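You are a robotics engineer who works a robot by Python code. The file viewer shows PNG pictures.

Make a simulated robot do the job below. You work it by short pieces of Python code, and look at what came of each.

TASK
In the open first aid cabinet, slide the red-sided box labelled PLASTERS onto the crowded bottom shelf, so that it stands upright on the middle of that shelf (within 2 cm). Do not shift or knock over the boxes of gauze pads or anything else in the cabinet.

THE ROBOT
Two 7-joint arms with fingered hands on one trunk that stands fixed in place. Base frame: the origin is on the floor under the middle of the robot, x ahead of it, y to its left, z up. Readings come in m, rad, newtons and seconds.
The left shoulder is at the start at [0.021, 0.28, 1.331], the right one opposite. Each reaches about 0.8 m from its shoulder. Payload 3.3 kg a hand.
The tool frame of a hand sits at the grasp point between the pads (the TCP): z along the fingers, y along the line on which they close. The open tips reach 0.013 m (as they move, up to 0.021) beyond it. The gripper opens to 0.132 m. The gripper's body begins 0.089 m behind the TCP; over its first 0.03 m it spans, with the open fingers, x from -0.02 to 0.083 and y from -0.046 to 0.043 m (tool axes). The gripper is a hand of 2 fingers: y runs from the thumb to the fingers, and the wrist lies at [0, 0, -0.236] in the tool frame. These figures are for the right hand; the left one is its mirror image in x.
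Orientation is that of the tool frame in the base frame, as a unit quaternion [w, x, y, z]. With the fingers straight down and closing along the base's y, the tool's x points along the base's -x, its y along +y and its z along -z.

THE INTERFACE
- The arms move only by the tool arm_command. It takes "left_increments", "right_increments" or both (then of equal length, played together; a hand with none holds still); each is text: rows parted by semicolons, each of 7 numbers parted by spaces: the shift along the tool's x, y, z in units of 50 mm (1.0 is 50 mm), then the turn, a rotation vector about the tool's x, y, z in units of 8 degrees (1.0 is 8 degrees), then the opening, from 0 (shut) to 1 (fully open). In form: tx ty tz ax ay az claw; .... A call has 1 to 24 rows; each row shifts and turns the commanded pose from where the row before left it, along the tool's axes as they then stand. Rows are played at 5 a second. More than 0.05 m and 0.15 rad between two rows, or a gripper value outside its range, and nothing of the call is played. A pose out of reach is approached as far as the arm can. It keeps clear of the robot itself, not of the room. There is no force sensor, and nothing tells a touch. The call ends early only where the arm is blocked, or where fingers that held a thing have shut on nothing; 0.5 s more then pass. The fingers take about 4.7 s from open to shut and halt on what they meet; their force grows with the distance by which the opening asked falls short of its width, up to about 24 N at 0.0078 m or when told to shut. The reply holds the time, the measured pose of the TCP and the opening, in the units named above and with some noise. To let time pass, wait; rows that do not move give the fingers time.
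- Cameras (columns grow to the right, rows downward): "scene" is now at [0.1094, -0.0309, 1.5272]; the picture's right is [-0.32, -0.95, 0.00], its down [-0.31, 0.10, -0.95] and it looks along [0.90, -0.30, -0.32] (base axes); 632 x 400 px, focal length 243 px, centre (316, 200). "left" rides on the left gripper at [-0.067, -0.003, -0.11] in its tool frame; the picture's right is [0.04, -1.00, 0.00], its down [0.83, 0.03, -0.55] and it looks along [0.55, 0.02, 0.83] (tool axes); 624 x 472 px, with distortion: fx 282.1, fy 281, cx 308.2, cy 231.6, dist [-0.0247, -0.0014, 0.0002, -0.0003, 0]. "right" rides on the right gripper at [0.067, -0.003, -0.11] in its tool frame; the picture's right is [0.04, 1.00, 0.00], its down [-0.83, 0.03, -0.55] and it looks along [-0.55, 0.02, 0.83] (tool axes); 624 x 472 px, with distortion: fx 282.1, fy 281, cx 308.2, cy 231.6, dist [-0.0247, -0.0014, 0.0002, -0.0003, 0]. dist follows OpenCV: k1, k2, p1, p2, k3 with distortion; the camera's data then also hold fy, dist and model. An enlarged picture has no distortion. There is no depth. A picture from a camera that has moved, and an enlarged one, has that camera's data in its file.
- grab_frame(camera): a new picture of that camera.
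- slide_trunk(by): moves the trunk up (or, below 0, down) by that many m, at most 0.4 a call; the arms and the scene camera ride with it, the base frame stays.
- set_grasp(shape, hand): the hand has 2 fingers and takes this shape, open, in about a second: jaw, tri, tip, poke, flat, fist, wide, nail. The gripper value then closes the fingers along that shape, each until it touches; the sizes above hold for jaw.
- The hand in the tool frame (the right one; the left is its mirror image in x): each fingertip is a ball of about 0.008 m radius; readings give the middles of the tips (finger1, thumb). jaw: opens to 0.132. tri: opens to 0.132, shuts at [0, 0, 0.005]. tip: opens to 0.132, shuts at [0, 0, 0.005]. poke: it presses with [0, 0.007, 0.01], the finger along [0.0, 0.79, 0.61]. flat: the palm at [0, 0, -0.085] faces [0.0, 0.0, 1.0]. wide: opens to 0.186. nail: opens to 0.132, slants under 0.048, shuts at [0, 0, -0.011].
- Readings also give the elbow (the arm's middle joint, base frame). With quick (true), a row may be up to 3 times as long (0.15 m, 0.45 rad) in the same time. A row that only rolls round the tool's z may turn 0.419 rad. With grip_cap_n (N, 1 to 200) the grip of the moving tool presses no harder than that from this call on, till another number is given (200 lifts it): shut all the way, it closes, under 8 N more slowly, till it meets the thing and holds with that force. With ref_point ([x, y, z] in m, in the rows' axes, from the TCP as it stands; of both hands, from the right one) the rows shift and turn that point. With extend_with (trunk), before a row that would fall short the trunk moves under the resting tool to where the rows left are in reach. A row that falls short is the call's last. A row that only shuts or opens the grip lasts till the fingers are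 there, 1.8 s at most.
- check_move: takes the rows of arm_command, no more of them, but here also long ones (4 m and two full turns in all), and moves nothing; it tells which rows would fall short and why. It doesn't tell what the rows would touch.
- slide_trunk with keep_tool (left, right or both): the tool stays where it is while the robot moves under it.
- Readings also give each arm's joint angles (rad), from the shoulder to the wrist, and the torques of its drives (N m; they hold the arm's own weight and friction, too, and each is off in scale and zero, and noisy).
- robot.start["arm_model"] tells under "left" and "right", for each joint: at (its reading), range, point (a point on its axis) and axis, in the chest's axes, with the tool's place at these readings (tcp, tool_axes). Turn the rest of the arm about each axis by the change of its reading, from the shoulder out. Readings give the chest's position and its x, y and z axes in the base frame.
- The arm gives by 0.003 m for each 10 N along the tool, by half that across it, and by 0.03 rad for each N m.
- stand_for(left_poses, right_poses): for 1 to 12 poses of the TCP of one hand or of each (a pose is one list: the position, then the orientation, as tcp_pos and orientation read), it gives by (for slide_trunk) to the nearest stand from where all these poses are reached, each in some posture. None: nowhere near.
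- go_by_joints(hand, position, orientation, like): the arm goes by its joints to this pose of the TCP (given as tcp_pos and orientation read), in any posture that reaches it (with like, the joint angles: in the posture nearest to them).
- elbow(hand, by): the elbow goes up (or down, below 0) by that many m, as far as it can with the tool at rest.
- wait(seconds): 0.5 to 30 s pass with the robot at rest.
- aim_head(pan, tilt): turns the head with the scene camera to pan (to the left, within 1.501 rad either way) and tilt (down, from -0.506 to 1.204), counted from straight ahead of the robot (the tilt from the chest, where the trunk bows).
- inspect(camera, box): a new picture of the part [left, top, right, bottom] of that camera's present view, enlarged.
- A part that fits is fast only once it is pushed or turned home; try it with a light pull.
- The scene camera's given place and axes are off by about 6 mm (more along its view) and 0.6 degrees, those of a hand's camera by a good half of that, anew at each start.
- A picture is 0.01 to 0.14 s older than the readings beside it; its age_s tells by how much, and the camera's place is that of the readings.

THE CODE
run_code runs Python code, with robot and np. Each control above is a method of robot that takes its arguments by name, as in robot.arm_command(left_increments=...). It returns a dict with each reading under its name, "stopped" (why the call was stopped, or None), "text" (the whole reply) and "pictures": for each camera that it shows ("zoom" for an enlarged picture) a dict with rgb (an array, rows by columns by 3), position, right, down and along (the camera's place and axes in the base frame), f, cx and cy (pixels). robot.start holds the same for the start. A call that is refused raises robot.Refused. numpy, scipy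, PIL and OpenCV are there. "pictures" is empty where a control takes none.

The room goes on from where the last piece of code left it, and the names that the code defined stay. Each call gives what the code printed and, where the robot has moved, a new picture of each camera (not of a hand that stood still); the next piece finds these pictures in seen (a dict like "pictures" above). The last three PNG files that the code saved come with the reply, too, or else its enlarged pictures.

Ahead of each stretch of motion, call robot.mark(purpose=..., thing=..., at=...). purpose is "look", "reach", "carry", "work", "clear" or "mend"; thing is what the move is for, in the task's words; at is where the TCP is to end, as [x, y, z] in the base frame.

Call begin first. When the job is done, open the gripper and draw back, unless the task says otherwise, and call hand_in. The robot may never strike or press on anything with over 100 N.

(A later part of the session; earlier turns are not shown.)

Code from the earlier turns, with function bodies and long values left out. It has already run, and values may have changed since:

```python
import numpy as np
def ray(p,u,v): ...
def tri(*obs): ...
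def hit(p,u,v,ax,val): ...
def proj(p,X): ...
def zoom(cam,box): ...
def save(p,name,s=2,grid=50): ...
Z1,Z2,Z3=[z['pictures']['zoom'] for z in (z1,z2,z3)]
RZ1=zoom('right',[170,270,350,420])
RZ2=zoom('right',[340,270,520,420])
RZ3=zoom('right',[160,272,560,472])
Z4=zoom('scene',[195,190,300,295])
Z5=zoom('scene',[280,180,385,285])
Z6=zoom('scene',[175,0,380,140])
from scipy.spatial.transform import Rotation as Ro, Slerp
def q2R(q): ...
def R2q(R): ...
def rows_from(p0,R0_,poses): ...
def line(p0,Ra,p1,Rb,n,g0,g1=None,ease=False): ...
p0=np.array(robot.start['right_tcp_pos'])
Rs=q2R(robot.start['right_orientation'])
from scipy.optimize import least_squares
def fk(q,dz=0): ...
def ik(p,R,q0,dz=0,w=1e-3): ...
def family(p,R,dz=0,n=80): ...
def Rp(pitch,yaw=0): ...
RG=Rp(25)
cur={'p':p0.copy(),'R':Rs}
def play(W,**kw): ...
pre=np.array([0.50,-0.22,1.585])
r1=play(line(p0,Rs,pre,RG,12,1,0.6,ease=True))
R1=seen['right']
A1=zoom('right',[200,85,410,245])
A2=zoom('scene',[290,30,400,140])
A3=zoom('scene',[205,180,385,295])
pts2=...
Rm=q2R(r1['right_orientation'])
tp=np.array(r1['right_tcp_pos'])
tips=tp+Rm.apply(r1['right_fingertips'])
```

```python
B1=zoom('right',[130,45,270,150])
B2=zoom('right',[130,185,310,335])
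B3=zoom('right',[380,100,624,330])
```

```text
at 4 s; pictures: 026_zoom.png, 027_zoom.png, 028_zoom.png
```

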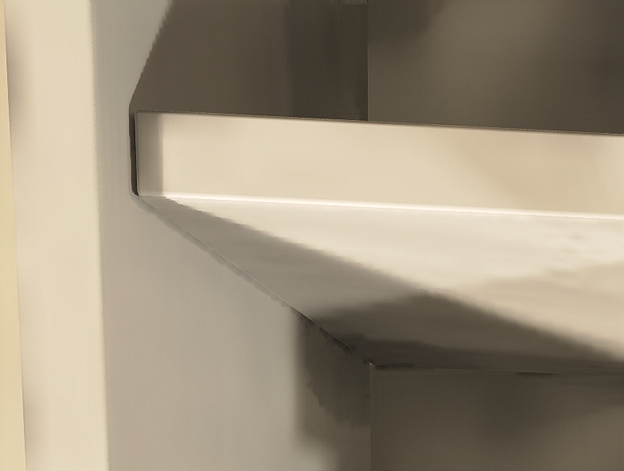

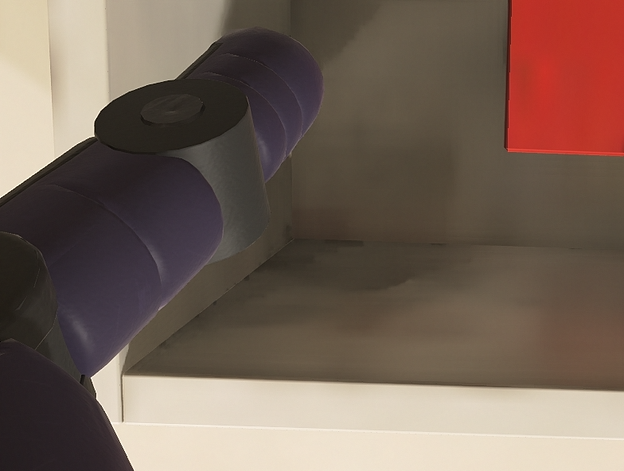

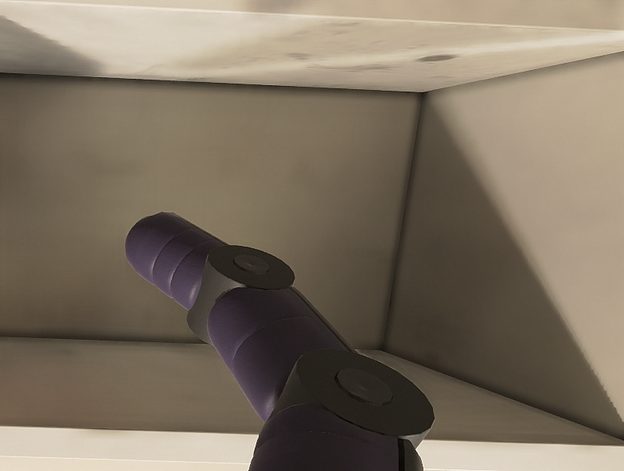

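```python
P0=dict(xf=.546,xs=.55,xb=.66,yl=.02,yr=-.312,z0=1.22,z1=1.37,z2=1.514,z3=1.652,t=.011,yaw=0.,
        bx=.56,by=-.224,bw=.029,bh=.088,bd=.07,byaw=0.,
        lx=.565,ly=-.087,ly2=-.014,lx2=.565,gh=.097,rx=.565,ry=-.201,rx2=.565,ry2=-.275,sx=.6,sy=-.108)
def bpt(P,a,b,c):
    v=Ro.from_euler('z',P['byaw']).apply([a*P['bd'],b*P['bw']/2,c*P['bh']]);return v+[P['bx'],P['by'],P['z2']]
# (camera kind, picture, u, v, point expr, free axis)
OBS=[('s',A3,56,350,'xf,yl,z0',1),('s',A3,571,249,'xf,yr,z0',None),('s',A3,571,262,'xf,yr,z0-t',None),
('s',Z4,213,343,'xf,yl,z0',None),('s',Z4,412,200,'xb,-.1,z0',1),('s',Z4,555,178,'xb,-.2,z0',1),
('s',Z4,174,70,'xs,yl-.001,z1',None),('s',Z4,177,91,'xs,yl-.001,z1-t',None),('s',Z5,462,44,'xs,yr+.001,z1',None),('s',Z5,462,62,'xs,yr+.001,z1-t',None),
('s',A2,431,333,'xs,yr+.001,z2',None),('s',A2,430,352,'xs,yr+.001,z2-t',None),('s',A2,468,40,'xf,yr,z3',None),('s',A2,359,92,'xb,yr,z3',None),
('s',Z6,88,349,'xs,yl-.001,z2',None),('s',Z6,90,369,'xs,yl-.001,z2-t',None),('s',Z6,41,52,'xf,yl,z3',None),('s',Z6,71,117,'xb,yl,z3',None),
('r',RZ1,157,72,'xf,yr,z0',None),('r',RZ1,191,243,'xb,yr,z0',None),('r',RZ1,620,88,'xf,-.12,z0',1),('r',RZ2,420,98,'xf,0.01,z0',1),('r',RZ2,135,252,'xb,-.08,z0',1),
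('r',RZ1,300,457,'xs,-.24,z1-t',1),('r',RZ3,200,367,'xs,-.2,z1-t',1),('r',RZ3,200,388,'xs,-.2,z1',1),
('r',B1,139,194,'xs,yr+.001,z2',None),('r',B1,137,112,'xs,yr+.001,z2-t',None),('r',B1,371,365,'xb,yr,z2',None),('r',B1,620,215,'xs,-.24,z2',1),('r',B1,100,200,'xf,yr,z2',2),
('r',B2,123,374,'xf,yr,z3',None),('r',B2,294,239,'xb,yr,z3',None),('r',B2,620,390,'xf,-.22,z3',1),
('r',B3,423,93,'xb,yl,z2',None),('r',B3,383,349,'xb,yl,z3',None),('r',B3,600,445,'xf,0,z3',1),('r',B3,620,29,'xs,0,z2',1),('r',B3,620,51,'.58,yl,z2',0),('r',B3,620,440,'.55,yl,z3',0),
('s',Z2,299,334,'bpt(P,0,1,0)',None),('s',Z2,364,334,'bpt(P,0,-1,0)',None),('s',Z2,303,91,'bpt(P,0,1,1)',None),('s',Z2,372,94,'bpt(P,0,-1,1)',None),('s',Z2,246,116,'bpt(P,1,1,1)',None),('s',Z2,245,330,'bpt(P,1,1,0)',None),
('r',A1,385,51,'bpt(P,0,1,0)',None),('r',A1,253,45,'bpt(P,0,-1,0)',None),('r',A1,366,442,'bpt(P,0,1,1)',None),('r',A1,242,438,'bpt(P,0,-1,1)',None),
('s',Z3,262,257,'sx,sy,z0',None),('r',RZ2,106,161,'sx,sy,z0',None),
('s',Z3,236,291,'lx,ly,z0',None),('r',RZ2,171,116,'lx,ly,z0',None),('s',Z3,226,146,'lx,ly,z0+gh',None),('r',RZ2,238,344,'lx,ly,z0+gh',None),
('s',Z3,110,311,'lx2,ly2,z0',None),('r',RZ2,337,122,'lx2,ly2,z0',None),
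('s',A3,409,128,'rx,ry,z0+gh',None),('r',RZ1,423,343,'rx,ry,z0+gh',None),('s',A3,406,263,'rx,ry,z0',None),('r',RZ1,433,113,'rx,ry,z0',None),
('s',A3,506,245,'rx2,ry2,z0',None),('r',RZ1,258,109,'rx2,ry2,z0',None),('s',A3,515,115,'rx2,ry2,z0+gh',None),('r',RZ1,198,339,'rx2,ry2,z0+gh',None)]
def corr(p,c):
    A=np.array([p['right'],p['down'],p['along']]).T
    A2_=A@Ro.from_rotvec(c[3:]).as_matrix()
    o=dict(p);o['position']=np.array(p['position'])+A@c[:3];o['right'],o['down'],o['along']=A2_.T
    return o
def bundle(OBS,P0):
    keys=list(P0);n=len(keys)
    def res(x,det=False):
        P=dict(zip(keys,x[:n]));C={'s':x[n:n+6],'r':x[n+6:n+12]};out=[];D=[]
        Y=Ro.from_euler('z',P['yaw']);c=np.array([.6,-.146,0])
        for k,p,u,v,e,ax in OBS:
            X=np.array(eval(e,{'bpt':bpt,'P':P},P),float);pc=corr(p,C[k])
            a=proj(pc,Y.apply(X-c)+c)[0];sig=max(1.2,0.4*p['f']/260)
            d=(a-[u,v])
            if ax is not None:
                X[ax]+=.01;b=proj(pc,Y.apply(X-c)+c)[0]-a;b/=np.linalg.norm(b);d=np.array([d[0]*b[1]-d[1]*b[0]])
            out+=list(d/sig);D.append((k,e,d.round(1)))
        if det: return D
        out+=list(C['s']/[.004,.004,.007,.007,.007,.007])+list(C['r']/[.0025,.0025,.004,.005,.005,.005])
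        out+=[P['byaw']/.05,(P['bd']-.07)/.03]
        return np.array(out)
    s=least_squares(res,np.r_[list(P0.values()),np.zeros(12)],loss='soft_l1',x_scale=.01)
    sd=np.sqrt(np.diag(np.linalg.inv(s.jac.T@s.jac)))
    print({k:(round(float(a),4),round(float(b),4)) for k,a,b in zip(keys,s.x,sd)});print(s.x[n:],s.cost)
    print([d for d in res(s.x,True) if np.abs(d[2]).max()>2.5])
    return dict(zip(keys,s.x)),s.x[n:n+6],s.x[n+6:]
P,CS,CR=bundle(OBS,P0)
print(proj(corr(A2,CS),tips),proj(corr(R1,CR),tips))
```

```text
{'xf': (0.5527, 0.0053), 'xs': (0.5614, 0.0054), 'xb': (0.6683, 0.0072), 'yl': (0.0187, 0.0043), 'yr': (-0.3179, 0.0031), 'z0': (1.2091, 0.0064), 'z1': (1.3586, 0.0039), 'z2': (1.509, 0.0015), 'z3': (1.6472, 0.0016), 't': (0.0108, 0.0003), 'yaw': (-0.0008, 0.0021), 'bx': (0.5751, 0.0056), 'by': (-0.2253, 0.0023), 'bw': (0.0302, 0.0006), 'bh': (0.0911, 0.0016), 'bd': (0.0692, 0.0041), 'byaw': (-0.0037, 0.0204), 'lx': (0.5686, 0.0057), 'ly': (-0.0867, 0.0029), 'ly2': (-0.0129, 0.0038), 'lx2': (0.5698, 0.0057), 'gh': (0.0993, 0.0017), 'rx': (0.5714, 0.0057), 'ry': (-0.2025, 0.0023), 'rx2': (0.5723, 0.0056), 'ry2': (-0.2772, 0.0028), 'sx': (0.6002, 0.0062), 'sy': (-0.1101, 0.0027)}
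[-0.0006  0.0058  0.0012 -0.0078  0.0064 -0.0015 -0.0003 -0.0009  0.0064  0.0034 -0.0015 -0.0039] 23.220336811935077
[('s', 'xf,yl,z0', array([-2.8])), ('r', '.55,yl,z3', array([-2.8]))]
[[233.0192 156.0322]
 [427.6121 166.3438]] [[416.9173 223.942 ]
 [204.277  217.2329]]
at 4 s; pictures: none, as the robot has not moved
```

```python
def lowres(p,k):
    o=dict(p)
    for a in ('f','cx','cy','fy'):
        if a in o:o[a]=o[a]/k
    return o
fs=lambda X:','.join('%.4f'%v for v in X)
OBS+=[('s',lowres(A2,3),229/3,164/3,fs(tips[0]),None),('s',lowres(A2,3),424/3,174/3,fs(tips[1]),None),
      ('r',lowres(R1,2),412/2,219/2,fs(tips[0]),None),('r',lowres(R1,2),205/2,212/2,fs(tips[1]),None)]
P,CS,CR=bundle(OBS,P)
cur['p']=np.array(r1['right_tcp_pos'])
g=np.array([P['bx']+0.030,P['by'],P['z2']+0.057]);print(g)
assert abs(g[0]-.6)<.008 and abs(g[1]+.225)<.003 and abs(g[2]-1.567)<.005
robot.mark(purpose='reach',thing='red-sided box labelled PLASTERS',at=g.tolist())
r2=play(line(cur['p'],RG,g,RG,6,0.6,0.42,ease=True))
```

```text
{'xf': (0.5469, 0.0028), 'xs': (0.5552, 0.0028), 'xb': (0.6602, 0.0038), 'yl': (0.0149, 0.0019), 'yr': (-0.3152, 0.0015), 'z0': (1.218, 0.0033), 'z1': (1.3644, 0.002), 'z2': (1.5117, 0.0008), 'z3': (1.6473, 0.0011), 't': (0.0107, 0.0003), 'yaw': (-0.0015, 0.002), 'bx': (0.5687, 0.0029), 'by': (-0.2244, 0.0008), 'bw': (0.0297, 0.0004), 'bh': (0.0893, 0.0009), 'bd': (0.0676, 0.0038), 'byaw': (-0.0025, 0.0202), 'lx': (0.5624, 0.0031), 'ly': (-0.0886, 0.0011), 'ly2': (-0.0164, 0.0017), 'lx2': (0.5636, 0.0031), 'gh': (0.0971, 0.001), 'rx': (0.5653, 0.0031), 'ry': (-0.2017, 0.0009), 'rx2': (0.5662, 0.0031), 'ry2': (-0.2748, 0.0013), 'sx': (0.5934, 0.0033), 'sy': (-0.1115, 0.001)}
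[ 0.0007  0.0027  0.0038 -0.0068  0.0073 -0.0009  0.0008  0.0011  0.004   0.0032 -0.0027 -0.0037] 26.0996759546944
[('s', 'xf,yl,z0', array([-2.9])), ('r', 'xf,yr,z0', array([-3.1,  0.1])), ('r', 'xb,yr,z2', array([2.8, 0.7])), ('r', '.55,yl,z3', array([-2.8]))]
[ 0.5987 -0.2244  1.5687]
stopped None
clock 5.3
right_tcp_pos [0.5996, -0.2253, 1.5715]
right_orientation [0.536, -0.001, 0.844, 0.0]
right_grip_width 0.0525
right_fingertips [[0.0007, 0.0327, 0.0048], [-0.0003, -0.0353, 0.0037]]
right_joint angles [2.646, 0.162, -2.105, 0.89, -1.094, 0.279, 0.812]
right_joint torques [10.95, 1.32, 2.07, -4.47, 1.03, -0.52, -0.01]
right_elbow [0.1736, -0.3007, 1.5805]
chest position [0.0058, 0.0005, 1.3299]
left_tcp_pos [0.3509, 0.2811, 1.3568]
err [ 0.0009 -0.0009  0.0028] [-0.0616  0.1631  0.0967]
at 5 s; pictures: scene, right
```

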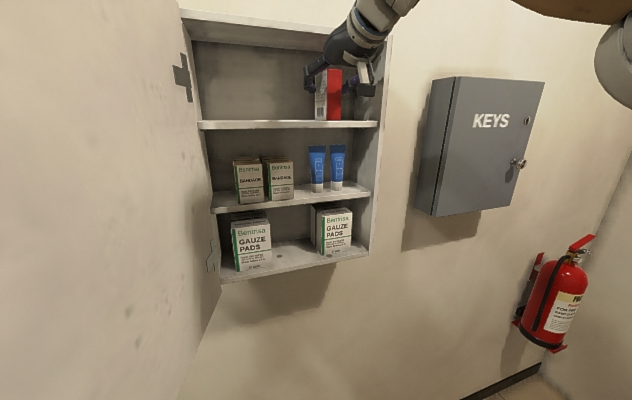

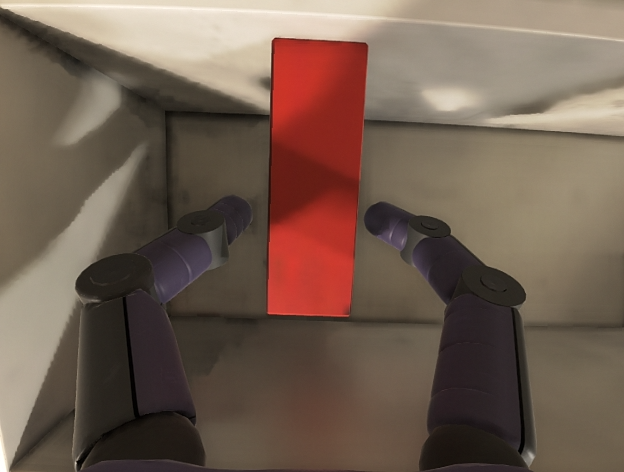

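```python
R2=seen['right'];S2=seen['scene']
C1=zoom('right',[150,0,400,150]);C2=zoom('right',[150,190,400,340]);C3=zoom('scene',[290,30,400,140])
def tool_hit(r,p,u,v,x):
    Rm=q2R(r['right_orientation']);tp=np.array(r['right_tcp_pos'])
    o,d=ray(corr(p,CR),u,v);o=Rm.inv().apply(o-tp);d=Rm.inv().apply(d)
    return o+d*(x-o[0])/d[0]
for u,v in [(77,283),(178,224),(450,228),(526,293),(72,450),(528,440)]:
    print((u,v),tool_hit(r2,R2,u,v,0.0),tool_hit(r2,R2,u,v,0.012))
```

```text
(77, 283) [ 0.     -0.0719 -0.042 ] [ 0.012  -0.0588 -0.0538]
(178, 224) [ 0.     -0.0542 -0.0052] [ 0.012  -0.0444 -0.0239]
(450, 228) [0.     0.0643 0.0004] [ 0.012   0.0521 -0.0193]
(526, 293) [ 0.      0.0737 -0.0393] [ 0.012   0.0597 -0.0516]
(72, 450) [ 0.     -0.0433 -0.0857] [ 0.012  -0.0356 -0.0894]
(528, 440) [ 0.      0.0465 -0.0821] [ 0.012   0.0376 -0.0865]
at 5 s; pictures: 032_zoom.png, 033_zoom.png, 034_zoom.png
```

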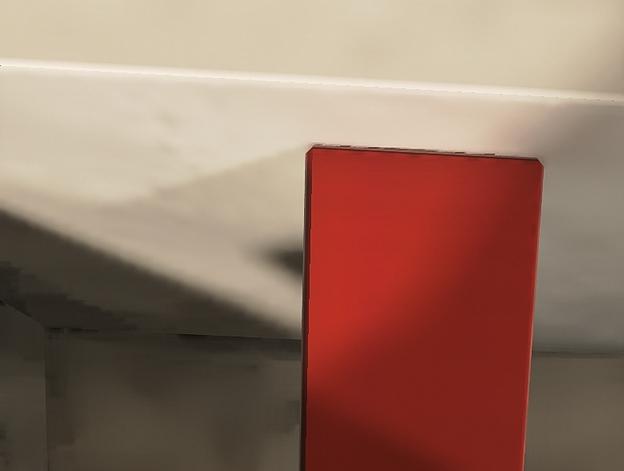

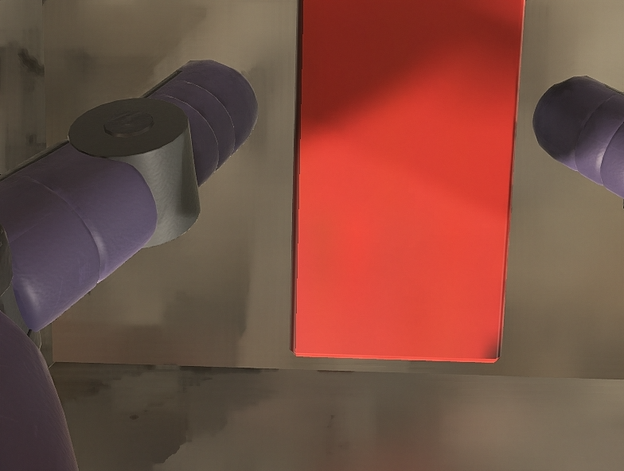

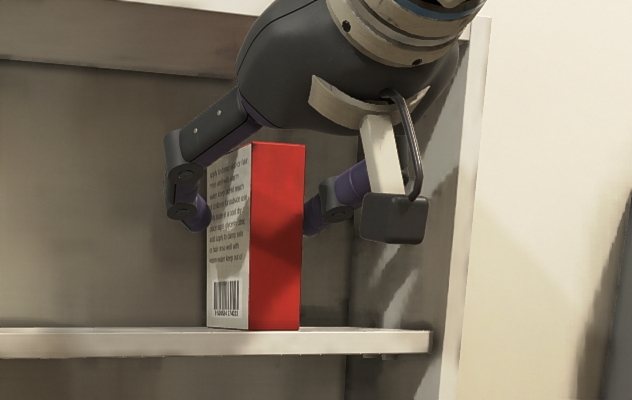

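```python
OBS+=[('r',C1,306,144,'bpt(P,0,-1,0)',None),('r',C1,544,158,'bpt(P,0,1,0)',None),('r',C2,292,357,'bpt(P,0,-1,1)',None),('r',C2,501,363,'bpt(P,0,1,1)',None),
('r',C1,0,63,'xs,-.25,z2',1),('r',C1,620,99,'xs,-.2,z2',1),('r',C1,47,327,'xb,yr,z2',None),('r',C2,54,362,'xb,yr,z3',None),('r',C2,620,378,'xb,-.18,z3',1),('r',R2,620,136,'xb,-.02,z2',1),('r',R2,620,327,'xb,-.02,z3',1)]
P,CS,CR=bundle(OBS,P)
def totool(r,X): return q2R(r['right_orientation']).inv().apply(X-np.array(r['right_tcp_pos']))
for nm,r,s,a,h,b in [('prox+',r1,A2,(250,93),R1,(515,291)),('mid+',r1,A2,(224,146),R1,(456,227)),('mid-',r1,A2,(458,157),R1,(174,221)),('prox+',r2,C3,(186,176),R2,(494,283)),('mid+',r2,C3,(181,212),R2,(429,225)),('mid-',r2,C3,(340,212),R2,(200,221))]:
    X,e=tri((corr(s,CS),*a),(corr(h,CR),*b));print(nm,totool(r,X),e)
print('box in tool',totool(r2,bpt(P,0,1,.6)),totool(r2,bpt(P,0,-1,.6)))
```

```text
{'xf': (0.5509, 0.0011), 'xs': (0.5596, 0.001), 'xb': (0.6658, 0.0013), 'yl': (0.0179, 0.0011), 'yr': (-0.317, 0.0009), 'z0': (1.2129, 0.0016), 'z1': (1.3611, 0.0011), 'z2': (1.5108, 0.0007), 'z3': (1.6483, 0.0008), 't': (0.0109, 0.0002), 'yaw': (0.0003, 0.0017), 'bx': (0.5722, 0.001), 'by': (-0.2247, 0.0009), 'bw': (0.03, 0.0002), 'bh': (0.0905, 0.0004), 'bd': (0.0692, 0.0025), 'byaw': (-0.0051, 0.0098), 'lx': (0.5671, 0.0013), 'ly': (-0.0873, 0.001), 'ly2': (-0.0138, 0.0012), 'lx2': (0.5684, 0.0014), 'gh': (0.0985, 0.0005), 'rx': (0.5696, 0.0013), 'ry': (-0.2021, 0.0009), 'rx2': (0.5702, 0.0014), 'ry2': (-0.276, 0.001), 'sx': (0.5983, 0.0015), 'sy': (-0.1104, 0.001)}
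[ 0.0003  0.0044  0.0015 -0.0067  0.0055 -0.0014 -0.0004  0.001   0.0057  0.0041  0.0003 -0.0031] 35.89786013295729
[('s', 'xf,yl,z0', array([-2.9])), ('r', 'xf,yr,z0', array([-3.8,  0.9])), ('r', '.55,yl,z3', array([-3.5])), ('r', 'bpt(P,0,-1,1)', array([-2.7, -0.2]))]
prox+ [ 0.0079  0.0581 -0.0462] [0.0001, 0.0001]
mid+ [ 0.0063  0.0565 -0.0113] [0.0009, 0.0009]
mid- [ 0.0035 -0.0545 -0.0097] [0.0009, 0.0009]
prox+ [ 0.0086  0.0546 -0.0435] [0.0002, 0.0002]
mid+ [ 0.007   0.0475 -0.0096] [0.0001, 0.0001]
mid- [ 0.0069 -0.0412 -0.0141] [0.0007, 0.0007]
box in tool [ 0.0174  0.0157 -0.022 ] [ 0.0175 -0.0143 -0.0222]
at 5 s; pictures: none, as the robot has not moved
```

```python
cur['p']=np.array(r2['right_tcp_pos'])
g=np.array([0.5855,-0.2245,1.5715])
robot.mark(purpose='reach',thing='red-sided box labelled PLASTERS',at=g.tolist())
r3=play(line(cur['p'],RG,g,RG,3,0.42,0.32)+[(g,RG,0.0)],grip_cap_n=15)
R3=robot.grab_frame(camera='right')['pictures']['right']
D1=zoom('scene',[290,30,400,140])
```

```text
stopped None
clock 7.6
right_tcp_pos [0.5863, -0.2234, 1.5712]
right_orientation [0.536, 0.0, 0.844, -0.001]
right_grip_width 0.0258
right_fingertips [[-0.0002, 0.0214, 0.0052], [-0.0001, -0.0203, 0.0048]]
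right_joint angles [2.676, 0.204, -2.068, 0.986, -1.122, 0.241, 0.845]
right_joint torques [10.37, 0.96, 1.94, -4.64, 0.98, -0.56, -0.06]
right_elbow [0.1651, -0.3155, 1.581]
chest position [0.0053, 0.0003, 1.3299]
left_tcp_pos [0.3507, 0.2809, 1.3568]
err [ 0.0008  0.0011 -0.0003] [-0.0967  0.1631 -0.0616]
at 8 s; pictures: scene, right, 038_zoom.png
```

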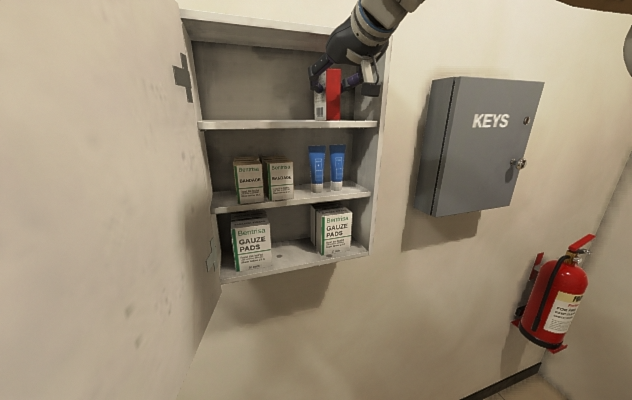

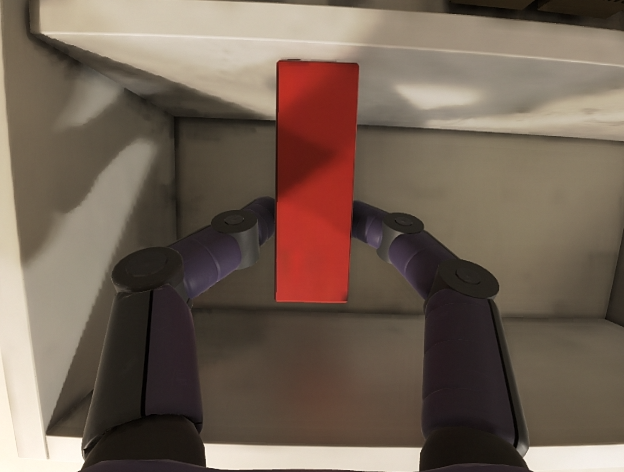

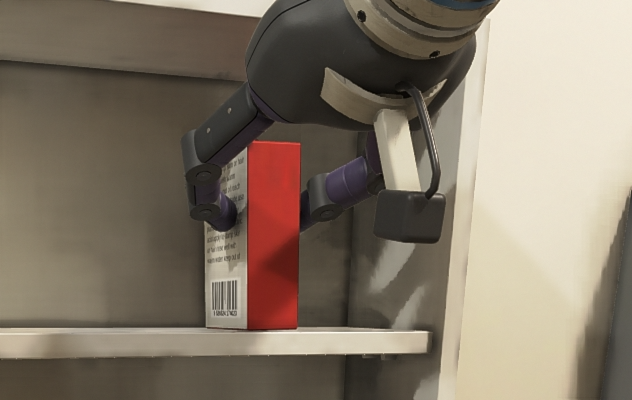

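```python
cur['p']=np.array(r3['right_tcp_pos'])
robot.mark(purpose='carry',thing='red-sided box labelled PLASTERS',at=[0.58,-0.145,1.273])
a=cur['p']
r4=play([(a+[0,0,.004],RG,0),(a+[-.003,0,.009],RG,0),(a+[-.012,0,.012],RG,0)])
D2=zoom('scene',[290,30,400,140])
```

```text
stopped None
clock 8.8
right_tcp_pos [0.5727, -0.2241, 1.5836]
right_orientation [0.536, 0.0, 0.844, -0.001]
right_grip_width 0.0251
right_fingertips [[-0.0002, 0.0194, 0.0049], [-0.0001, -0.0203, 0.0048]]
right_joint angles [2.707, 0.195, -2.063, 0.972, -1.15, 0.267, 0.833]
right_joint torques [9.38, 0.42, 1.75, -4.92, 1.08, -0.47, -0.08]
right_elbow [0.1556, -0.3112, 1.5898]
chest position [0.0047, -0.0004, 1.329]
left_tcp_pos [0.3507, 0.2809, 1.3568]
err [-0.0016 -0.0007  0.0004] [-0.0967  0.1631 -0.0616]
at 9 s; pictures: scene, right, 042_zoom.png
```

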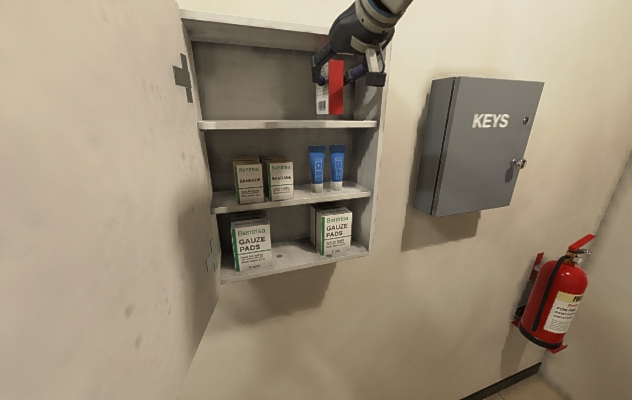

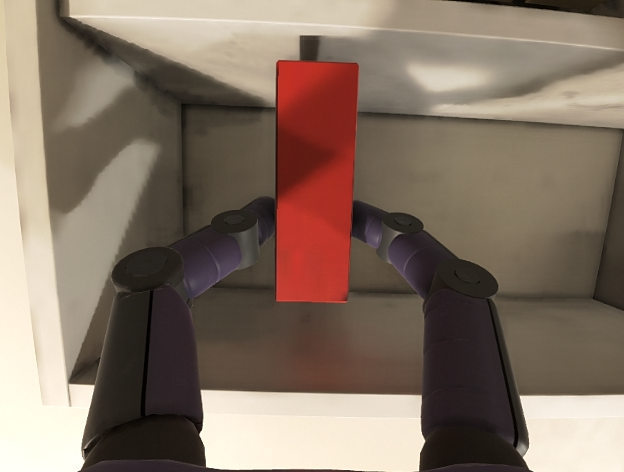

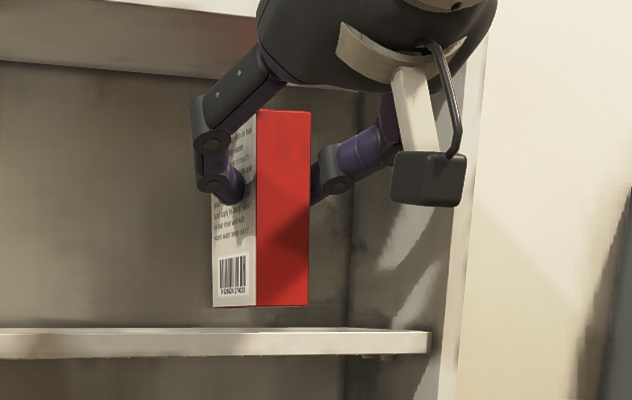

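```python
cur['p']=np.array(r4['right_tcp_pos'])
pp=np.array([0.485,-0.145,1.289])
pts_=[[0.558,-0.224,1.584],[0.535,-0.224,1.584],[0.51,-0.223,1.584],[0.49,-0.221,1.579],[0.479,-0.216,1.563],[0.475,-0.209,1.538],[0.475,-0.2,1.505],[0.475,-0.19,1.47],[0.475,-0.18,1.435],[0.475,-0.17,1.40],[0.475,-0.161,1.367],[0.476,-0.154,1.337],[0.478,-0.149,1.313],[0.481,-0.146,1.297],pp]
robot.mark(purpose='carry',thing='red-sided box labelled PLASTERS',at=pp.tolist())
r5=play([(p,RG,0) for p in pts_])
E1=zoom('scene',[215,170,385,300])
```

```text
stopped None
clock 12.1
right_tcp_pos [0.4872, -0.1425, 1.2862]
right_orientation [0.536, 0.0, 0.844, -0.001]
right_grip_width 0.0251
right_fingertips [[-0.0002, 0.0194, 0.0049], [-0.0001, -0.0203, 0.0048]]
right_joint angles [2.517, 0.106, -2.089, 2.241, -1.257, -0.483, 2.108]
right_joint torques [9.03, 2.42, 2.32, -4.21, -0.74, -0.67, -0.04]
right_elbow [0.2057, -0.2863, 1.5588]
chest position [0.0049, 0.0001, 1.3286]
left_tcp_pos [0.3509, 0.2814, 1.3567]
err [ 0.0022  0.0025 -0.0028] [-0.0967  0.1631 -0.0616]
at 12 s; pictures: scene, right, 046_zoom.png
```

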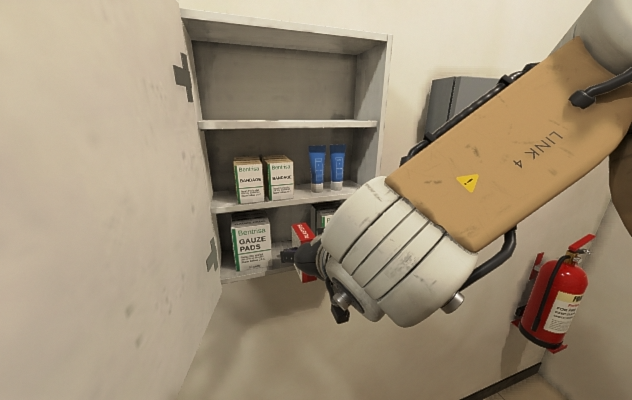

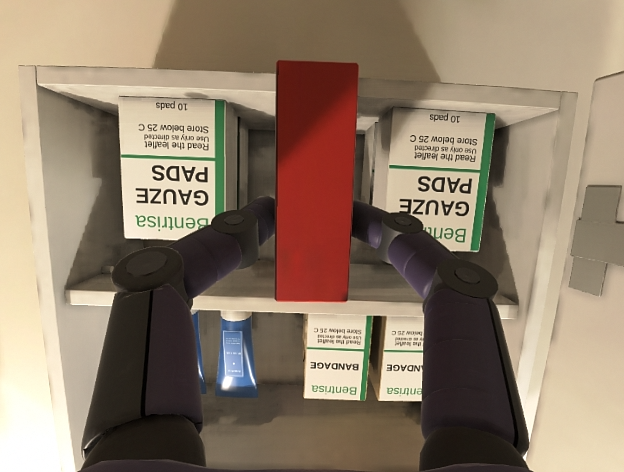

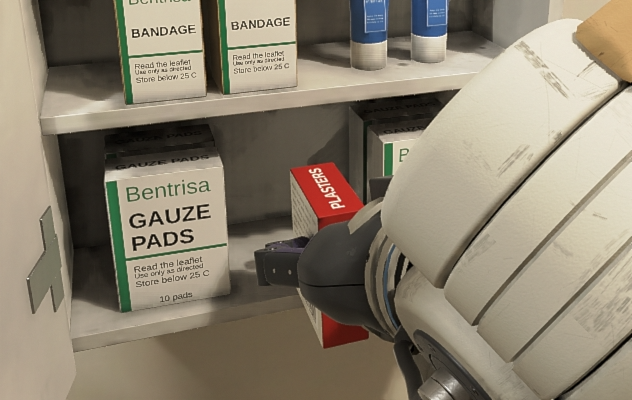

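```python
R5=seen['right']
F1=zoom('right',[10,50,280,250]);F2=zoom('right',[340,65,590,265])
print(proj(corr(F1,CR),[[P['xf'],P['yr'],P['z0']],[P['rx'],P['ry'],P['z0']],[P['rx2'],P['ry2'],P['z0']],[P['rx2'],P['ry2'],P['z0']+P['gh']]]))
print(proj(corr(F2,CR),[[P['xf'],P['yl'],P['z0']],[P['lx'],P['ly'],P['z0']],[P['lx2'],P['ly2'],P['z0']],[P['lx2'],P['ly2'],P['z0']+P['gh']]]))
```

```text
[[ 63.3713  88.2945]
 [502.2517 131.1605]
 [260.7345 119.7383]
 [277.3718 435.6768]]
[[528.3978 109.8521]
 [136.9609 108.5737]
 [374.0614 121.6723]
 [332.3902 437.0826]]
at 12 s; pictures: 048_zoom.png, 049_zoom.png
```

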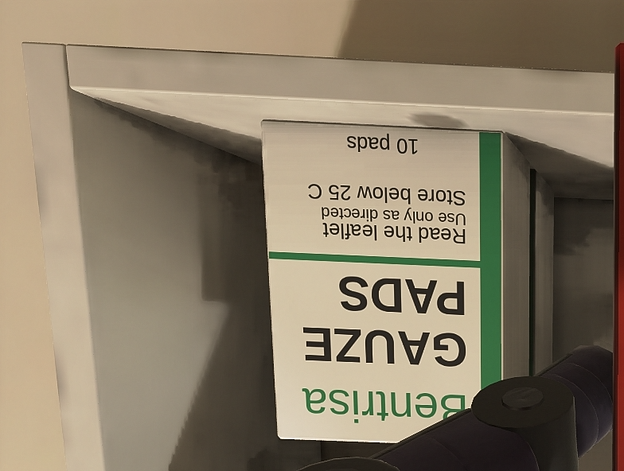

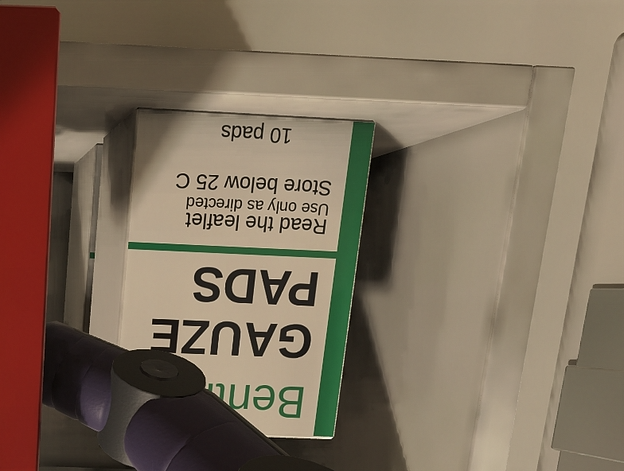

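```python
OBS+=[('r',F1,70,87,'xf,yr,z0',None),('r',F1,66,44,'xf,yr,z0-t',None),('r',F1,502,132,'rx,ry,z0',None),('r',F1,262,121,'rx2,ry2,z0',None),('r',F1,278,438,'rx2,ry2,z0+gh',None),('r',F1,600,113,'xf,-.18,z0',1),('r',F1,590,199,'xb,-.18,z0',1),
('r',F2,528,107,'xf,yl,z0',None),('r',F2,533,65,'xf,yl,z0-t',None),('r',F2,136,108,'lx,ly,z0',None),('r',F2,375,121,'lx2,ly2,z0',None),('r',F2,333,438,'lx2,ly2,z0+gh',None)]
P,CS,CR=bundle(OBS,P)
print('rear boxes',hit(corr(F2,CR),96,144,2,P['z0']),hit(corr(F1,CR),537,171,2,P['z0']))
J={k:tool_hit(r5,R5,u,v,0.008) for k,(u,v) in dict(mR=(234,219),mRo=(211,222),pR=(147,266),pRo=(112,274),mL=(402,222),mLo=(424,225),pL=(468,277),pLo=(499,285)).items()}
print(J)
def outline(side):
    m,p=J['m'+side],J['p'+side];rm=abs(J['m'+side+'o'][1]-m[1]);rp=abs(J['p'+side+'o'][1]-p[1]);t=np.array([0,.02*np.sign(m[1]),.005])
    o=[]
    for a,ra,b,rb in((t,.009,m,rm),(m,rm,p,rp)):
        for s in np.linspace(0,1,15):
            c=a*(1-s)+b*s;r=ra*(1-s)+rb*s
            for th in np.linspace(0,6.28,30):
                for x in(-.008,.008):o.append([x,c[1]+r*np.cos(th),c[2]+r*np.sin(th)])
    return RG.apply(o)
for X in (0.572,0.576,0.58,0.584,0.588):
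    L=outline('L')+[X,-.145,0];Rr=outline('R')+[X,-.145,0]
    print(X,'centre',round(X+.0205,4),np.hypot(np.maximum(P['lx']-L[:,0],0),np.maximum(P['ly']-L[:,1],0)).min().round(4),np.hypot(np.maximum(P['rx']-Rr[:,0],0),np.maximum(Rr[:,1]-P['ry'],0)).min().round(4))
```

```text
{'xf': (0.5512, 0.0004), 'xs': (0.5594, 0.0004), 'xb': (0.6659, 0.0005), 'yl': (0.0179, 0.0009), 'yr': (-0.3172, 0.0009), 'z0': (1.2122, 0.0006), 'z1': (1.3613, 0.0006), 'z2': (1.5107, 0.0006), 'z3': (1.6482, 0.0006), 't': (0.0111, 0.0002), 'yaw': (0.0005, 0.0015), 'bx': (0.5719, 0.0005), 'by': (-0.2246, 0.0008), 'bw': (0.03, 0.0002), 'bh': (0.0906, 0.0003), 'bd': (0.0693, 0.0025), 'byaw': (-0.0064, 0.0097), 'lx': (0.5673, 0.0007), 'ly': (-0.0873, 0.0009), 'ly2': (-0.0135, 0.001), 'lx2': (0.5685, 0.0007), 'gh': (0.0991, 0.0003), 'rx': (0.5699, 0.0007), 'ry': (-0.2022, 0.0009), 'rx2': (0.5705, 0.0006), 'ry2': (-0.2763, 0.0009), 'sx': (0.5987, 0.0009), 'sy': (-0.1104, 0.001)}
[ 0.0003  0.0044  0.0012 -0.0072  0.0055 -0.0015 -0.0002  0.0011  0.0054  0.0054 -0.0009 -0.0032] 49.781698123455314
[('s', 'xf,yl,z0', array([-2.7])), ('r', 'xf,yr,z0', array([-2.8,  0.7])), ('r', 'xb,yr,z2', array([2.8, 2.3])), ('r', 'xs,-.24,z2', array([-2.8])), ('r', 'xf,yr,z2', array([2.7])), ('r', '.55,yl,z3', array([-3.1])), ('r', 'bpt(P,0,-1,1)', array([-2.9, -0.5])), ('r', 'xb,yr,z2', array([-0.4,  2.7])), ('r', 'xf,yr,z0', array([-3.9,  0.7])), ('r', 'xf,yr,z0-t', array([-4. ,  0.7]))]
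rear boxes [ 0.6126 -0.0882  1.2122] [ 0.618  -0.2022  1.2122]
{'mR': array([ 0.008 , -0.0293, -0.0125]), 'mRo': array([ 0.008 , -0.0372, -0.0153]), 'pR': array([ 0.008 , -0.0486, -0.0411]), 'pRo': array([ 0.008 , -0.0567, -0.0451]), 'mL': array([ 0.008 ,  0.0357, -0.0099]), 'mLo': array([ 0.008 ,  0.0439, -0.0115]), 'pL': array([ 0.008 ,  0.0474, -0.0411]), 'pLo': array([ 0.008 ,  0.0553, -0.0442])}
0.572 centre 0.5925 0.0127 0.0182
0.576 centre 0.5965 0.0112 0.0158
0.58 centre 0.6005 0.0097 0.0134
0.584 centre 0.6045 0.0082 0.011
0.588 centre 0.6085 0.0067 0.0086
at 12 s; pictures: none, as the robot has not moved
```

```python
cur['p']=np.array(r5['right_tcp_pos'])
robot.mark(purpose='carry',thing='red-sided box labelled PLASTERS',at=[0.582,-0.1463,1.2725])
r6=play([(p,RG,0) for p in [[0.497,-0.1445,1.285],[0.513,-0.1458,1.284],[0.531,-0.1458,1.283],[0.548,-0.1458,1.282],[0.562,-0.1458,1.281],[0.572,-0.1458,1.280]]])
G1=zoom('scene',[215,170,385,300])
```

```text
stopped None
clock 13.6
right_tcp_pos [0.5717, -0.1481, 1.2814]
right_orientation [0.536, 0.0, 0.844, -0.001]
right_grip_width 0.0251
right_fingertips [[-0.0002, 0.0194, 0.0049], [-0.0001, -0.0203, 0.0048]]
right_joint angles [2.353, 0.185, -2.164, 1.897, -1.04, -0.536, 1.672]
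right_joint torques [11.78, 2.34, 3.22, -4.23, -0.09, -0.8, -0.03]
right_elbow [0.24, -0.3118, 1.5247]
chest position [0.006, 0.0, 1.3308]
left_tcp_pos [0.3509, 0.2811, 1.3568]
err [-0.0003 -0.0023  0.0014] [-0.0967  0.1631 -0.0616]
at 14 s; pictures: scene, right, 052_zoom.png
```

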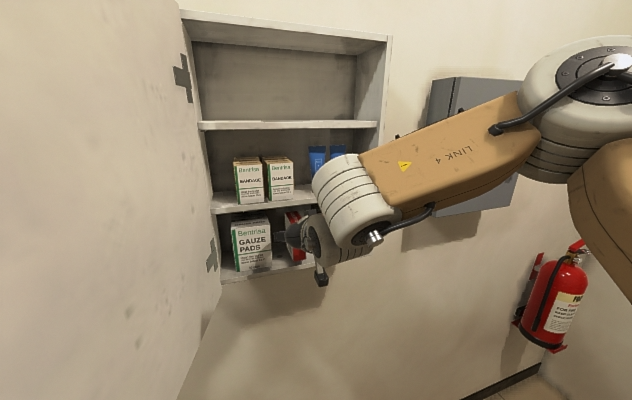

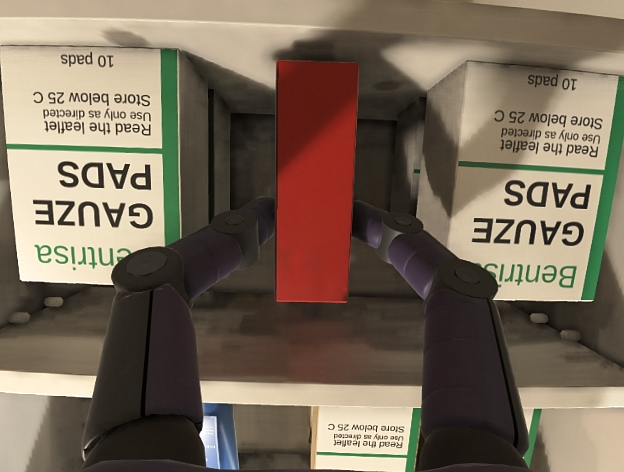

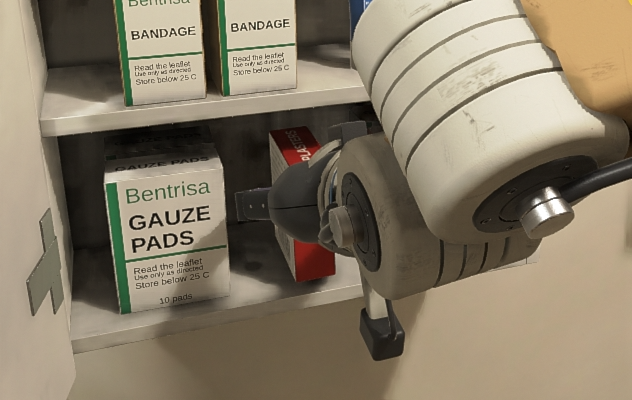

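```python
R6=seen['right']
print(proj(corr(R6,CR),[[P['rx'],P['ry'],P['z0']],[P['lx'],P['ly'],P['z0']]]))
cur['p']=np.array(r6['right_tcp_pos'])
robot.mark(purpose='carry',thing='red-sided box labelled PLASTERS',at=[0.582,-0.1465,1.2725])
r7=play([(p,RG,0) for p in [[0.578,-0.1472,1.2795],[0.5815,-0.1467,1.277],[0.582,-0.1467,1.2745],[0.582,-0.1467,1.2725]]])
G2=zoom('scene',[240,195,345,290])
```

```text
[[182.9037  46.4448]
 [468.5752  58.5948]]
stopped None
clock 14.7
right_tcp_pos [0.5813, -0.1454, 1.2721]
right_orientation [0.537, 0.0, 0.844, -0.001]
right_grip_width 0.0251
right_fingertips [[-0.0002, 0.0194, 0.0049], [-0.0001, -0.0203, 0.0048]]
right_joint angles [2.314, 0.18, -2.176, 1.854, -1.011, -0.555, 1.634]
right_joint torques [11.12, 1.48, 3.2, -3.8, -0.12, -0.54, -0.02]
right_elbow [0.2464, -0.3066, 1.5186]
chest position [0.0057, 0.0001, 1.3308]
left_tcp_pos [0.3506, 0.2813, 1.3569]
err [-0.0007  0.0013 -0.0004] [-0.0966  0.0664 -0.0615]
at 15 s; pictures: scene, right, 056_zoom.png
```

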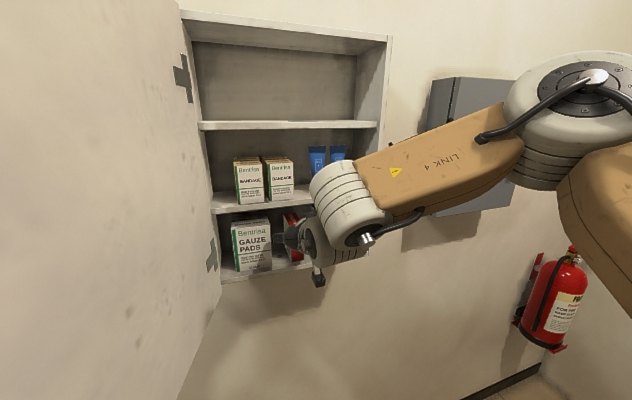

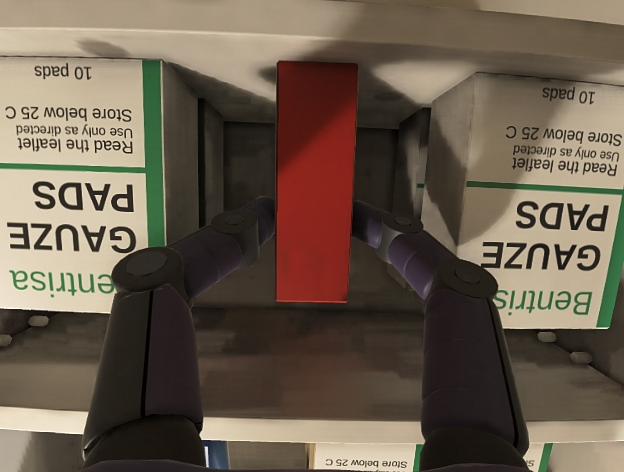

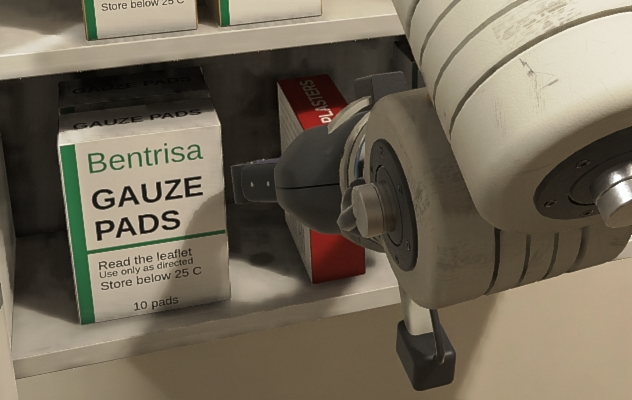

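```python
R7=seen['right']
cur['p']=np.array(r7['right_tcp_pos'])
robot.mark(purpose='clear',thing='red-sided box labelled PLASTERS',at=[0.47,-0.146,1.30])
r8=play([(cur['p'],RG,0.275)])
G3=zoom('scene',[240,195,345,290])
```

```text
stopped None
clock 15.7
right_tcp_pos [0.5812, -0.1453, 1.2718]
right_orientation [0.537, -0.001, 0.844, 0.0]
right_grip_width 0.0354
right_fingertips [[-0.0001, 0.0262, 0.005], [0.0001, -0.0259, 0.0052]]
right_joint angles [2.314, 0.178, -2.176, 1.854, -1.011, -0.555, 1.635]
right_joint torques [12.37, 1.7, 3.21, -4.22, -0.15, -0.67, -0.05]
right_elbow [0.2467, -0.3087, 1.515]
chest position [0.0058, 0.0002, 1.3308]
left_tcp_pos [0.3507, 0.2813, 1.3568]
err [-0.0001  0.0001 -0.0003] [-0.0615  0.0664  0.0966]
at 16 s; pictures: scene, right, 060_zoom.png
```

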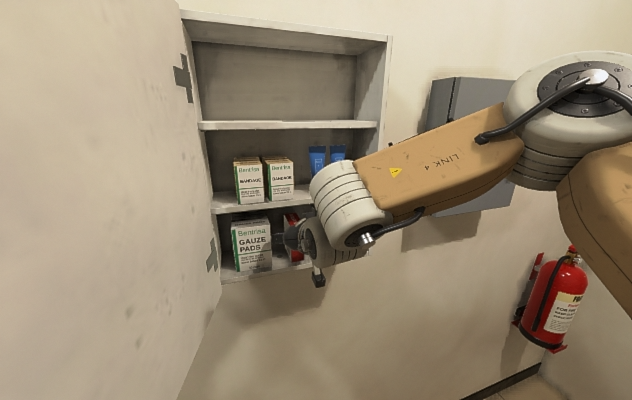

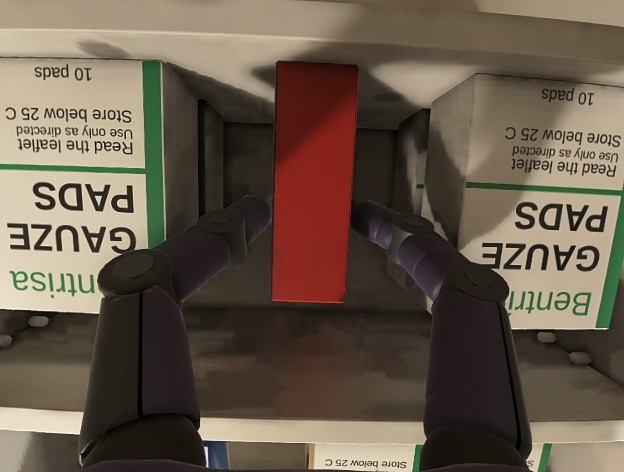

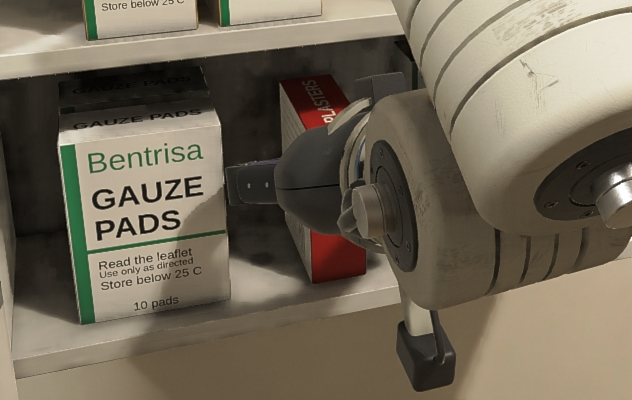

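```python
cur['p']=np.array(r8['right_tcp_pos'])
y=-0.1455
robot.mark(purpose='clear',thing='red-sided box labelled PLASTERS',at=[0.46,y,1.31])
r9=play([([x,y,z],RG,g_) for x,z,g_ in [(0.576,1.2725,.28),(0.568,1.274,.30),(0.557,1.277,.33),(0.544,1.281,.37),(0.529,1.286,.43),(0.513,1.292,.5),(0.498,1.297,.58),(0.484,1.302,.68),(0.473,1.306,.78),(0.465,1.3085,.89),(0.46,1.31,1.0)]])
H1=zoom('scene',[215,170,385,300])
H2=zoom('right',[120,20,500,260])
```

```text
stopped None
clock 18.4
right_tcp_pos [0.4601, -0.1449, 1.3114]
right_orientation [0.537, -0.001, 0.844, 0.0]
right_grip_width 0.1297
right_fingertips [[0.0005, 0.074, 0.0053], [0.0, -0.0735, 0.005]]
right_joint angles [2.618, 0.133, -2.016, 2.327, -1.292, -0.377, 2.161]
right_joint torques [7.72, 2.31, 2.12, -4.54, -0.79, -0.47, -0.1]
right_elbow [0.1755, -0.2932, 1.5748]
chest position [0.0045, 0.0002, 1.3306]
left_tcp_pos [0.3507, 0.2813, 1.3567]
err [0.0001 0.0006 0.0014] [-0.0615  0.0664  0.0966]
at 18 s; pictures: scene, right, 064_zoom.png, 065_zoom.png
```

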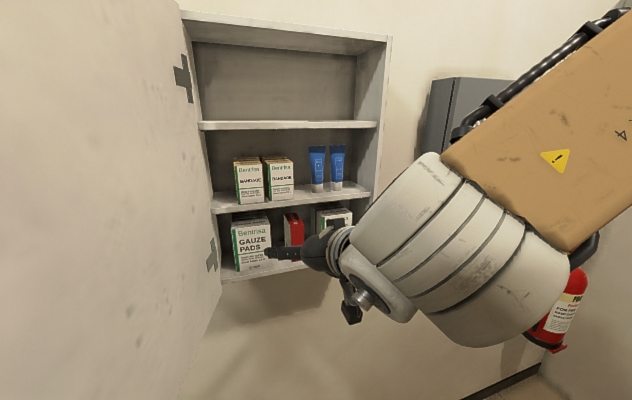

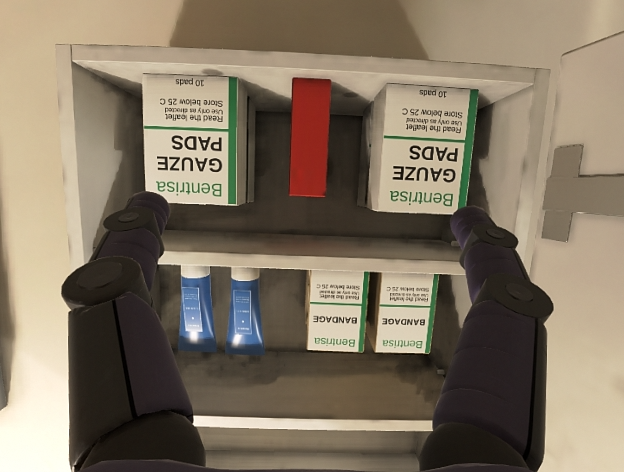

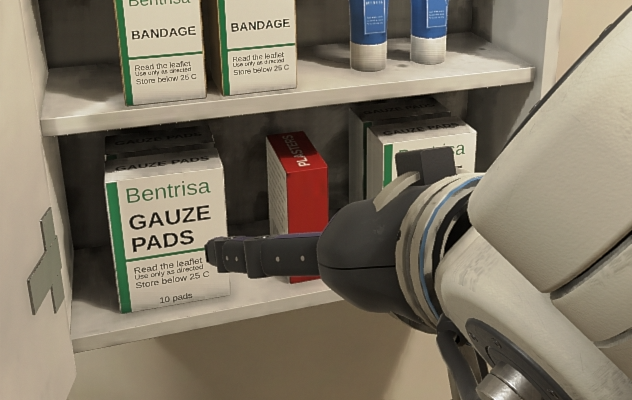

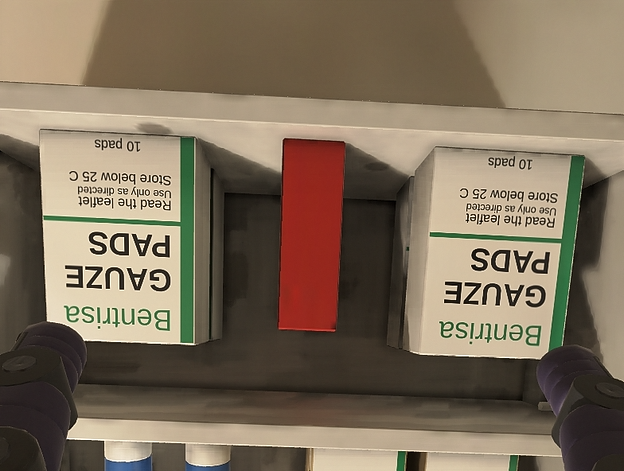

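```python
h=corr(H2,CR);s=corr(H1,CS)
print('box foot',hit(h,283,138,2,P['z0']),hit(h,346,141,2,P['z0']))
T=np.array([hit(s,u,v,2,P['z0']+P['bh']) for u,v in [(266,135),(304,131),(328,167),(286,173)]]);print('top',T,T.mean(0))
mid=np.array([(P['xf']+P['xb'])/2,(P['yl']+P['yr'])/2]);print('mid',mid,'off',T.mean(0)[:2]-mid)
print('gauze',[hit(h,u,v,2,P['z0']) for u,v in [(39,129),(196,137),(435,147),(585,155)]],[P[k].round(4) for k in('rx2','ry2','rx','ry','lx','ly','lx2','ly2')])
```

```text
box foot [ 0.5655 -0.1616  1.2122] [ 0.5654 -0.1317  1.2122]
top [[ 0.6339 -0.1307  1.3027]
 [ 0.6326 -0.1603  1.3027]
 [ 0.5637 -0.1597  1.3027]
 [ 0.5634 -0.1299  1.3027]] [ 0.5984 -0.1452  1.3027]
mid [ 0.6085 -0.1497] off [-0.0101  0.0045]
gauze [array([ 0.5689, -0.2776,  1.2122]), array([ 0.5693, -0.2034,  1.2122]), array([ 0.5674, -0.0886,  1.2122]), array([ 0.5682, -0.015 ,  1.2122])] [np.float64(0.5705), np.float64(-0.2763), np.float64(0.5699), np.float64(-0.2022), np.float64(0.5673), np.float64(-0.0873), np.float64(0.5685), np.float64(-0.0135)]
at 18 s; pictures: none, as the robot has not moved
```

Request:
hand_in()

```text
Handed in.
```

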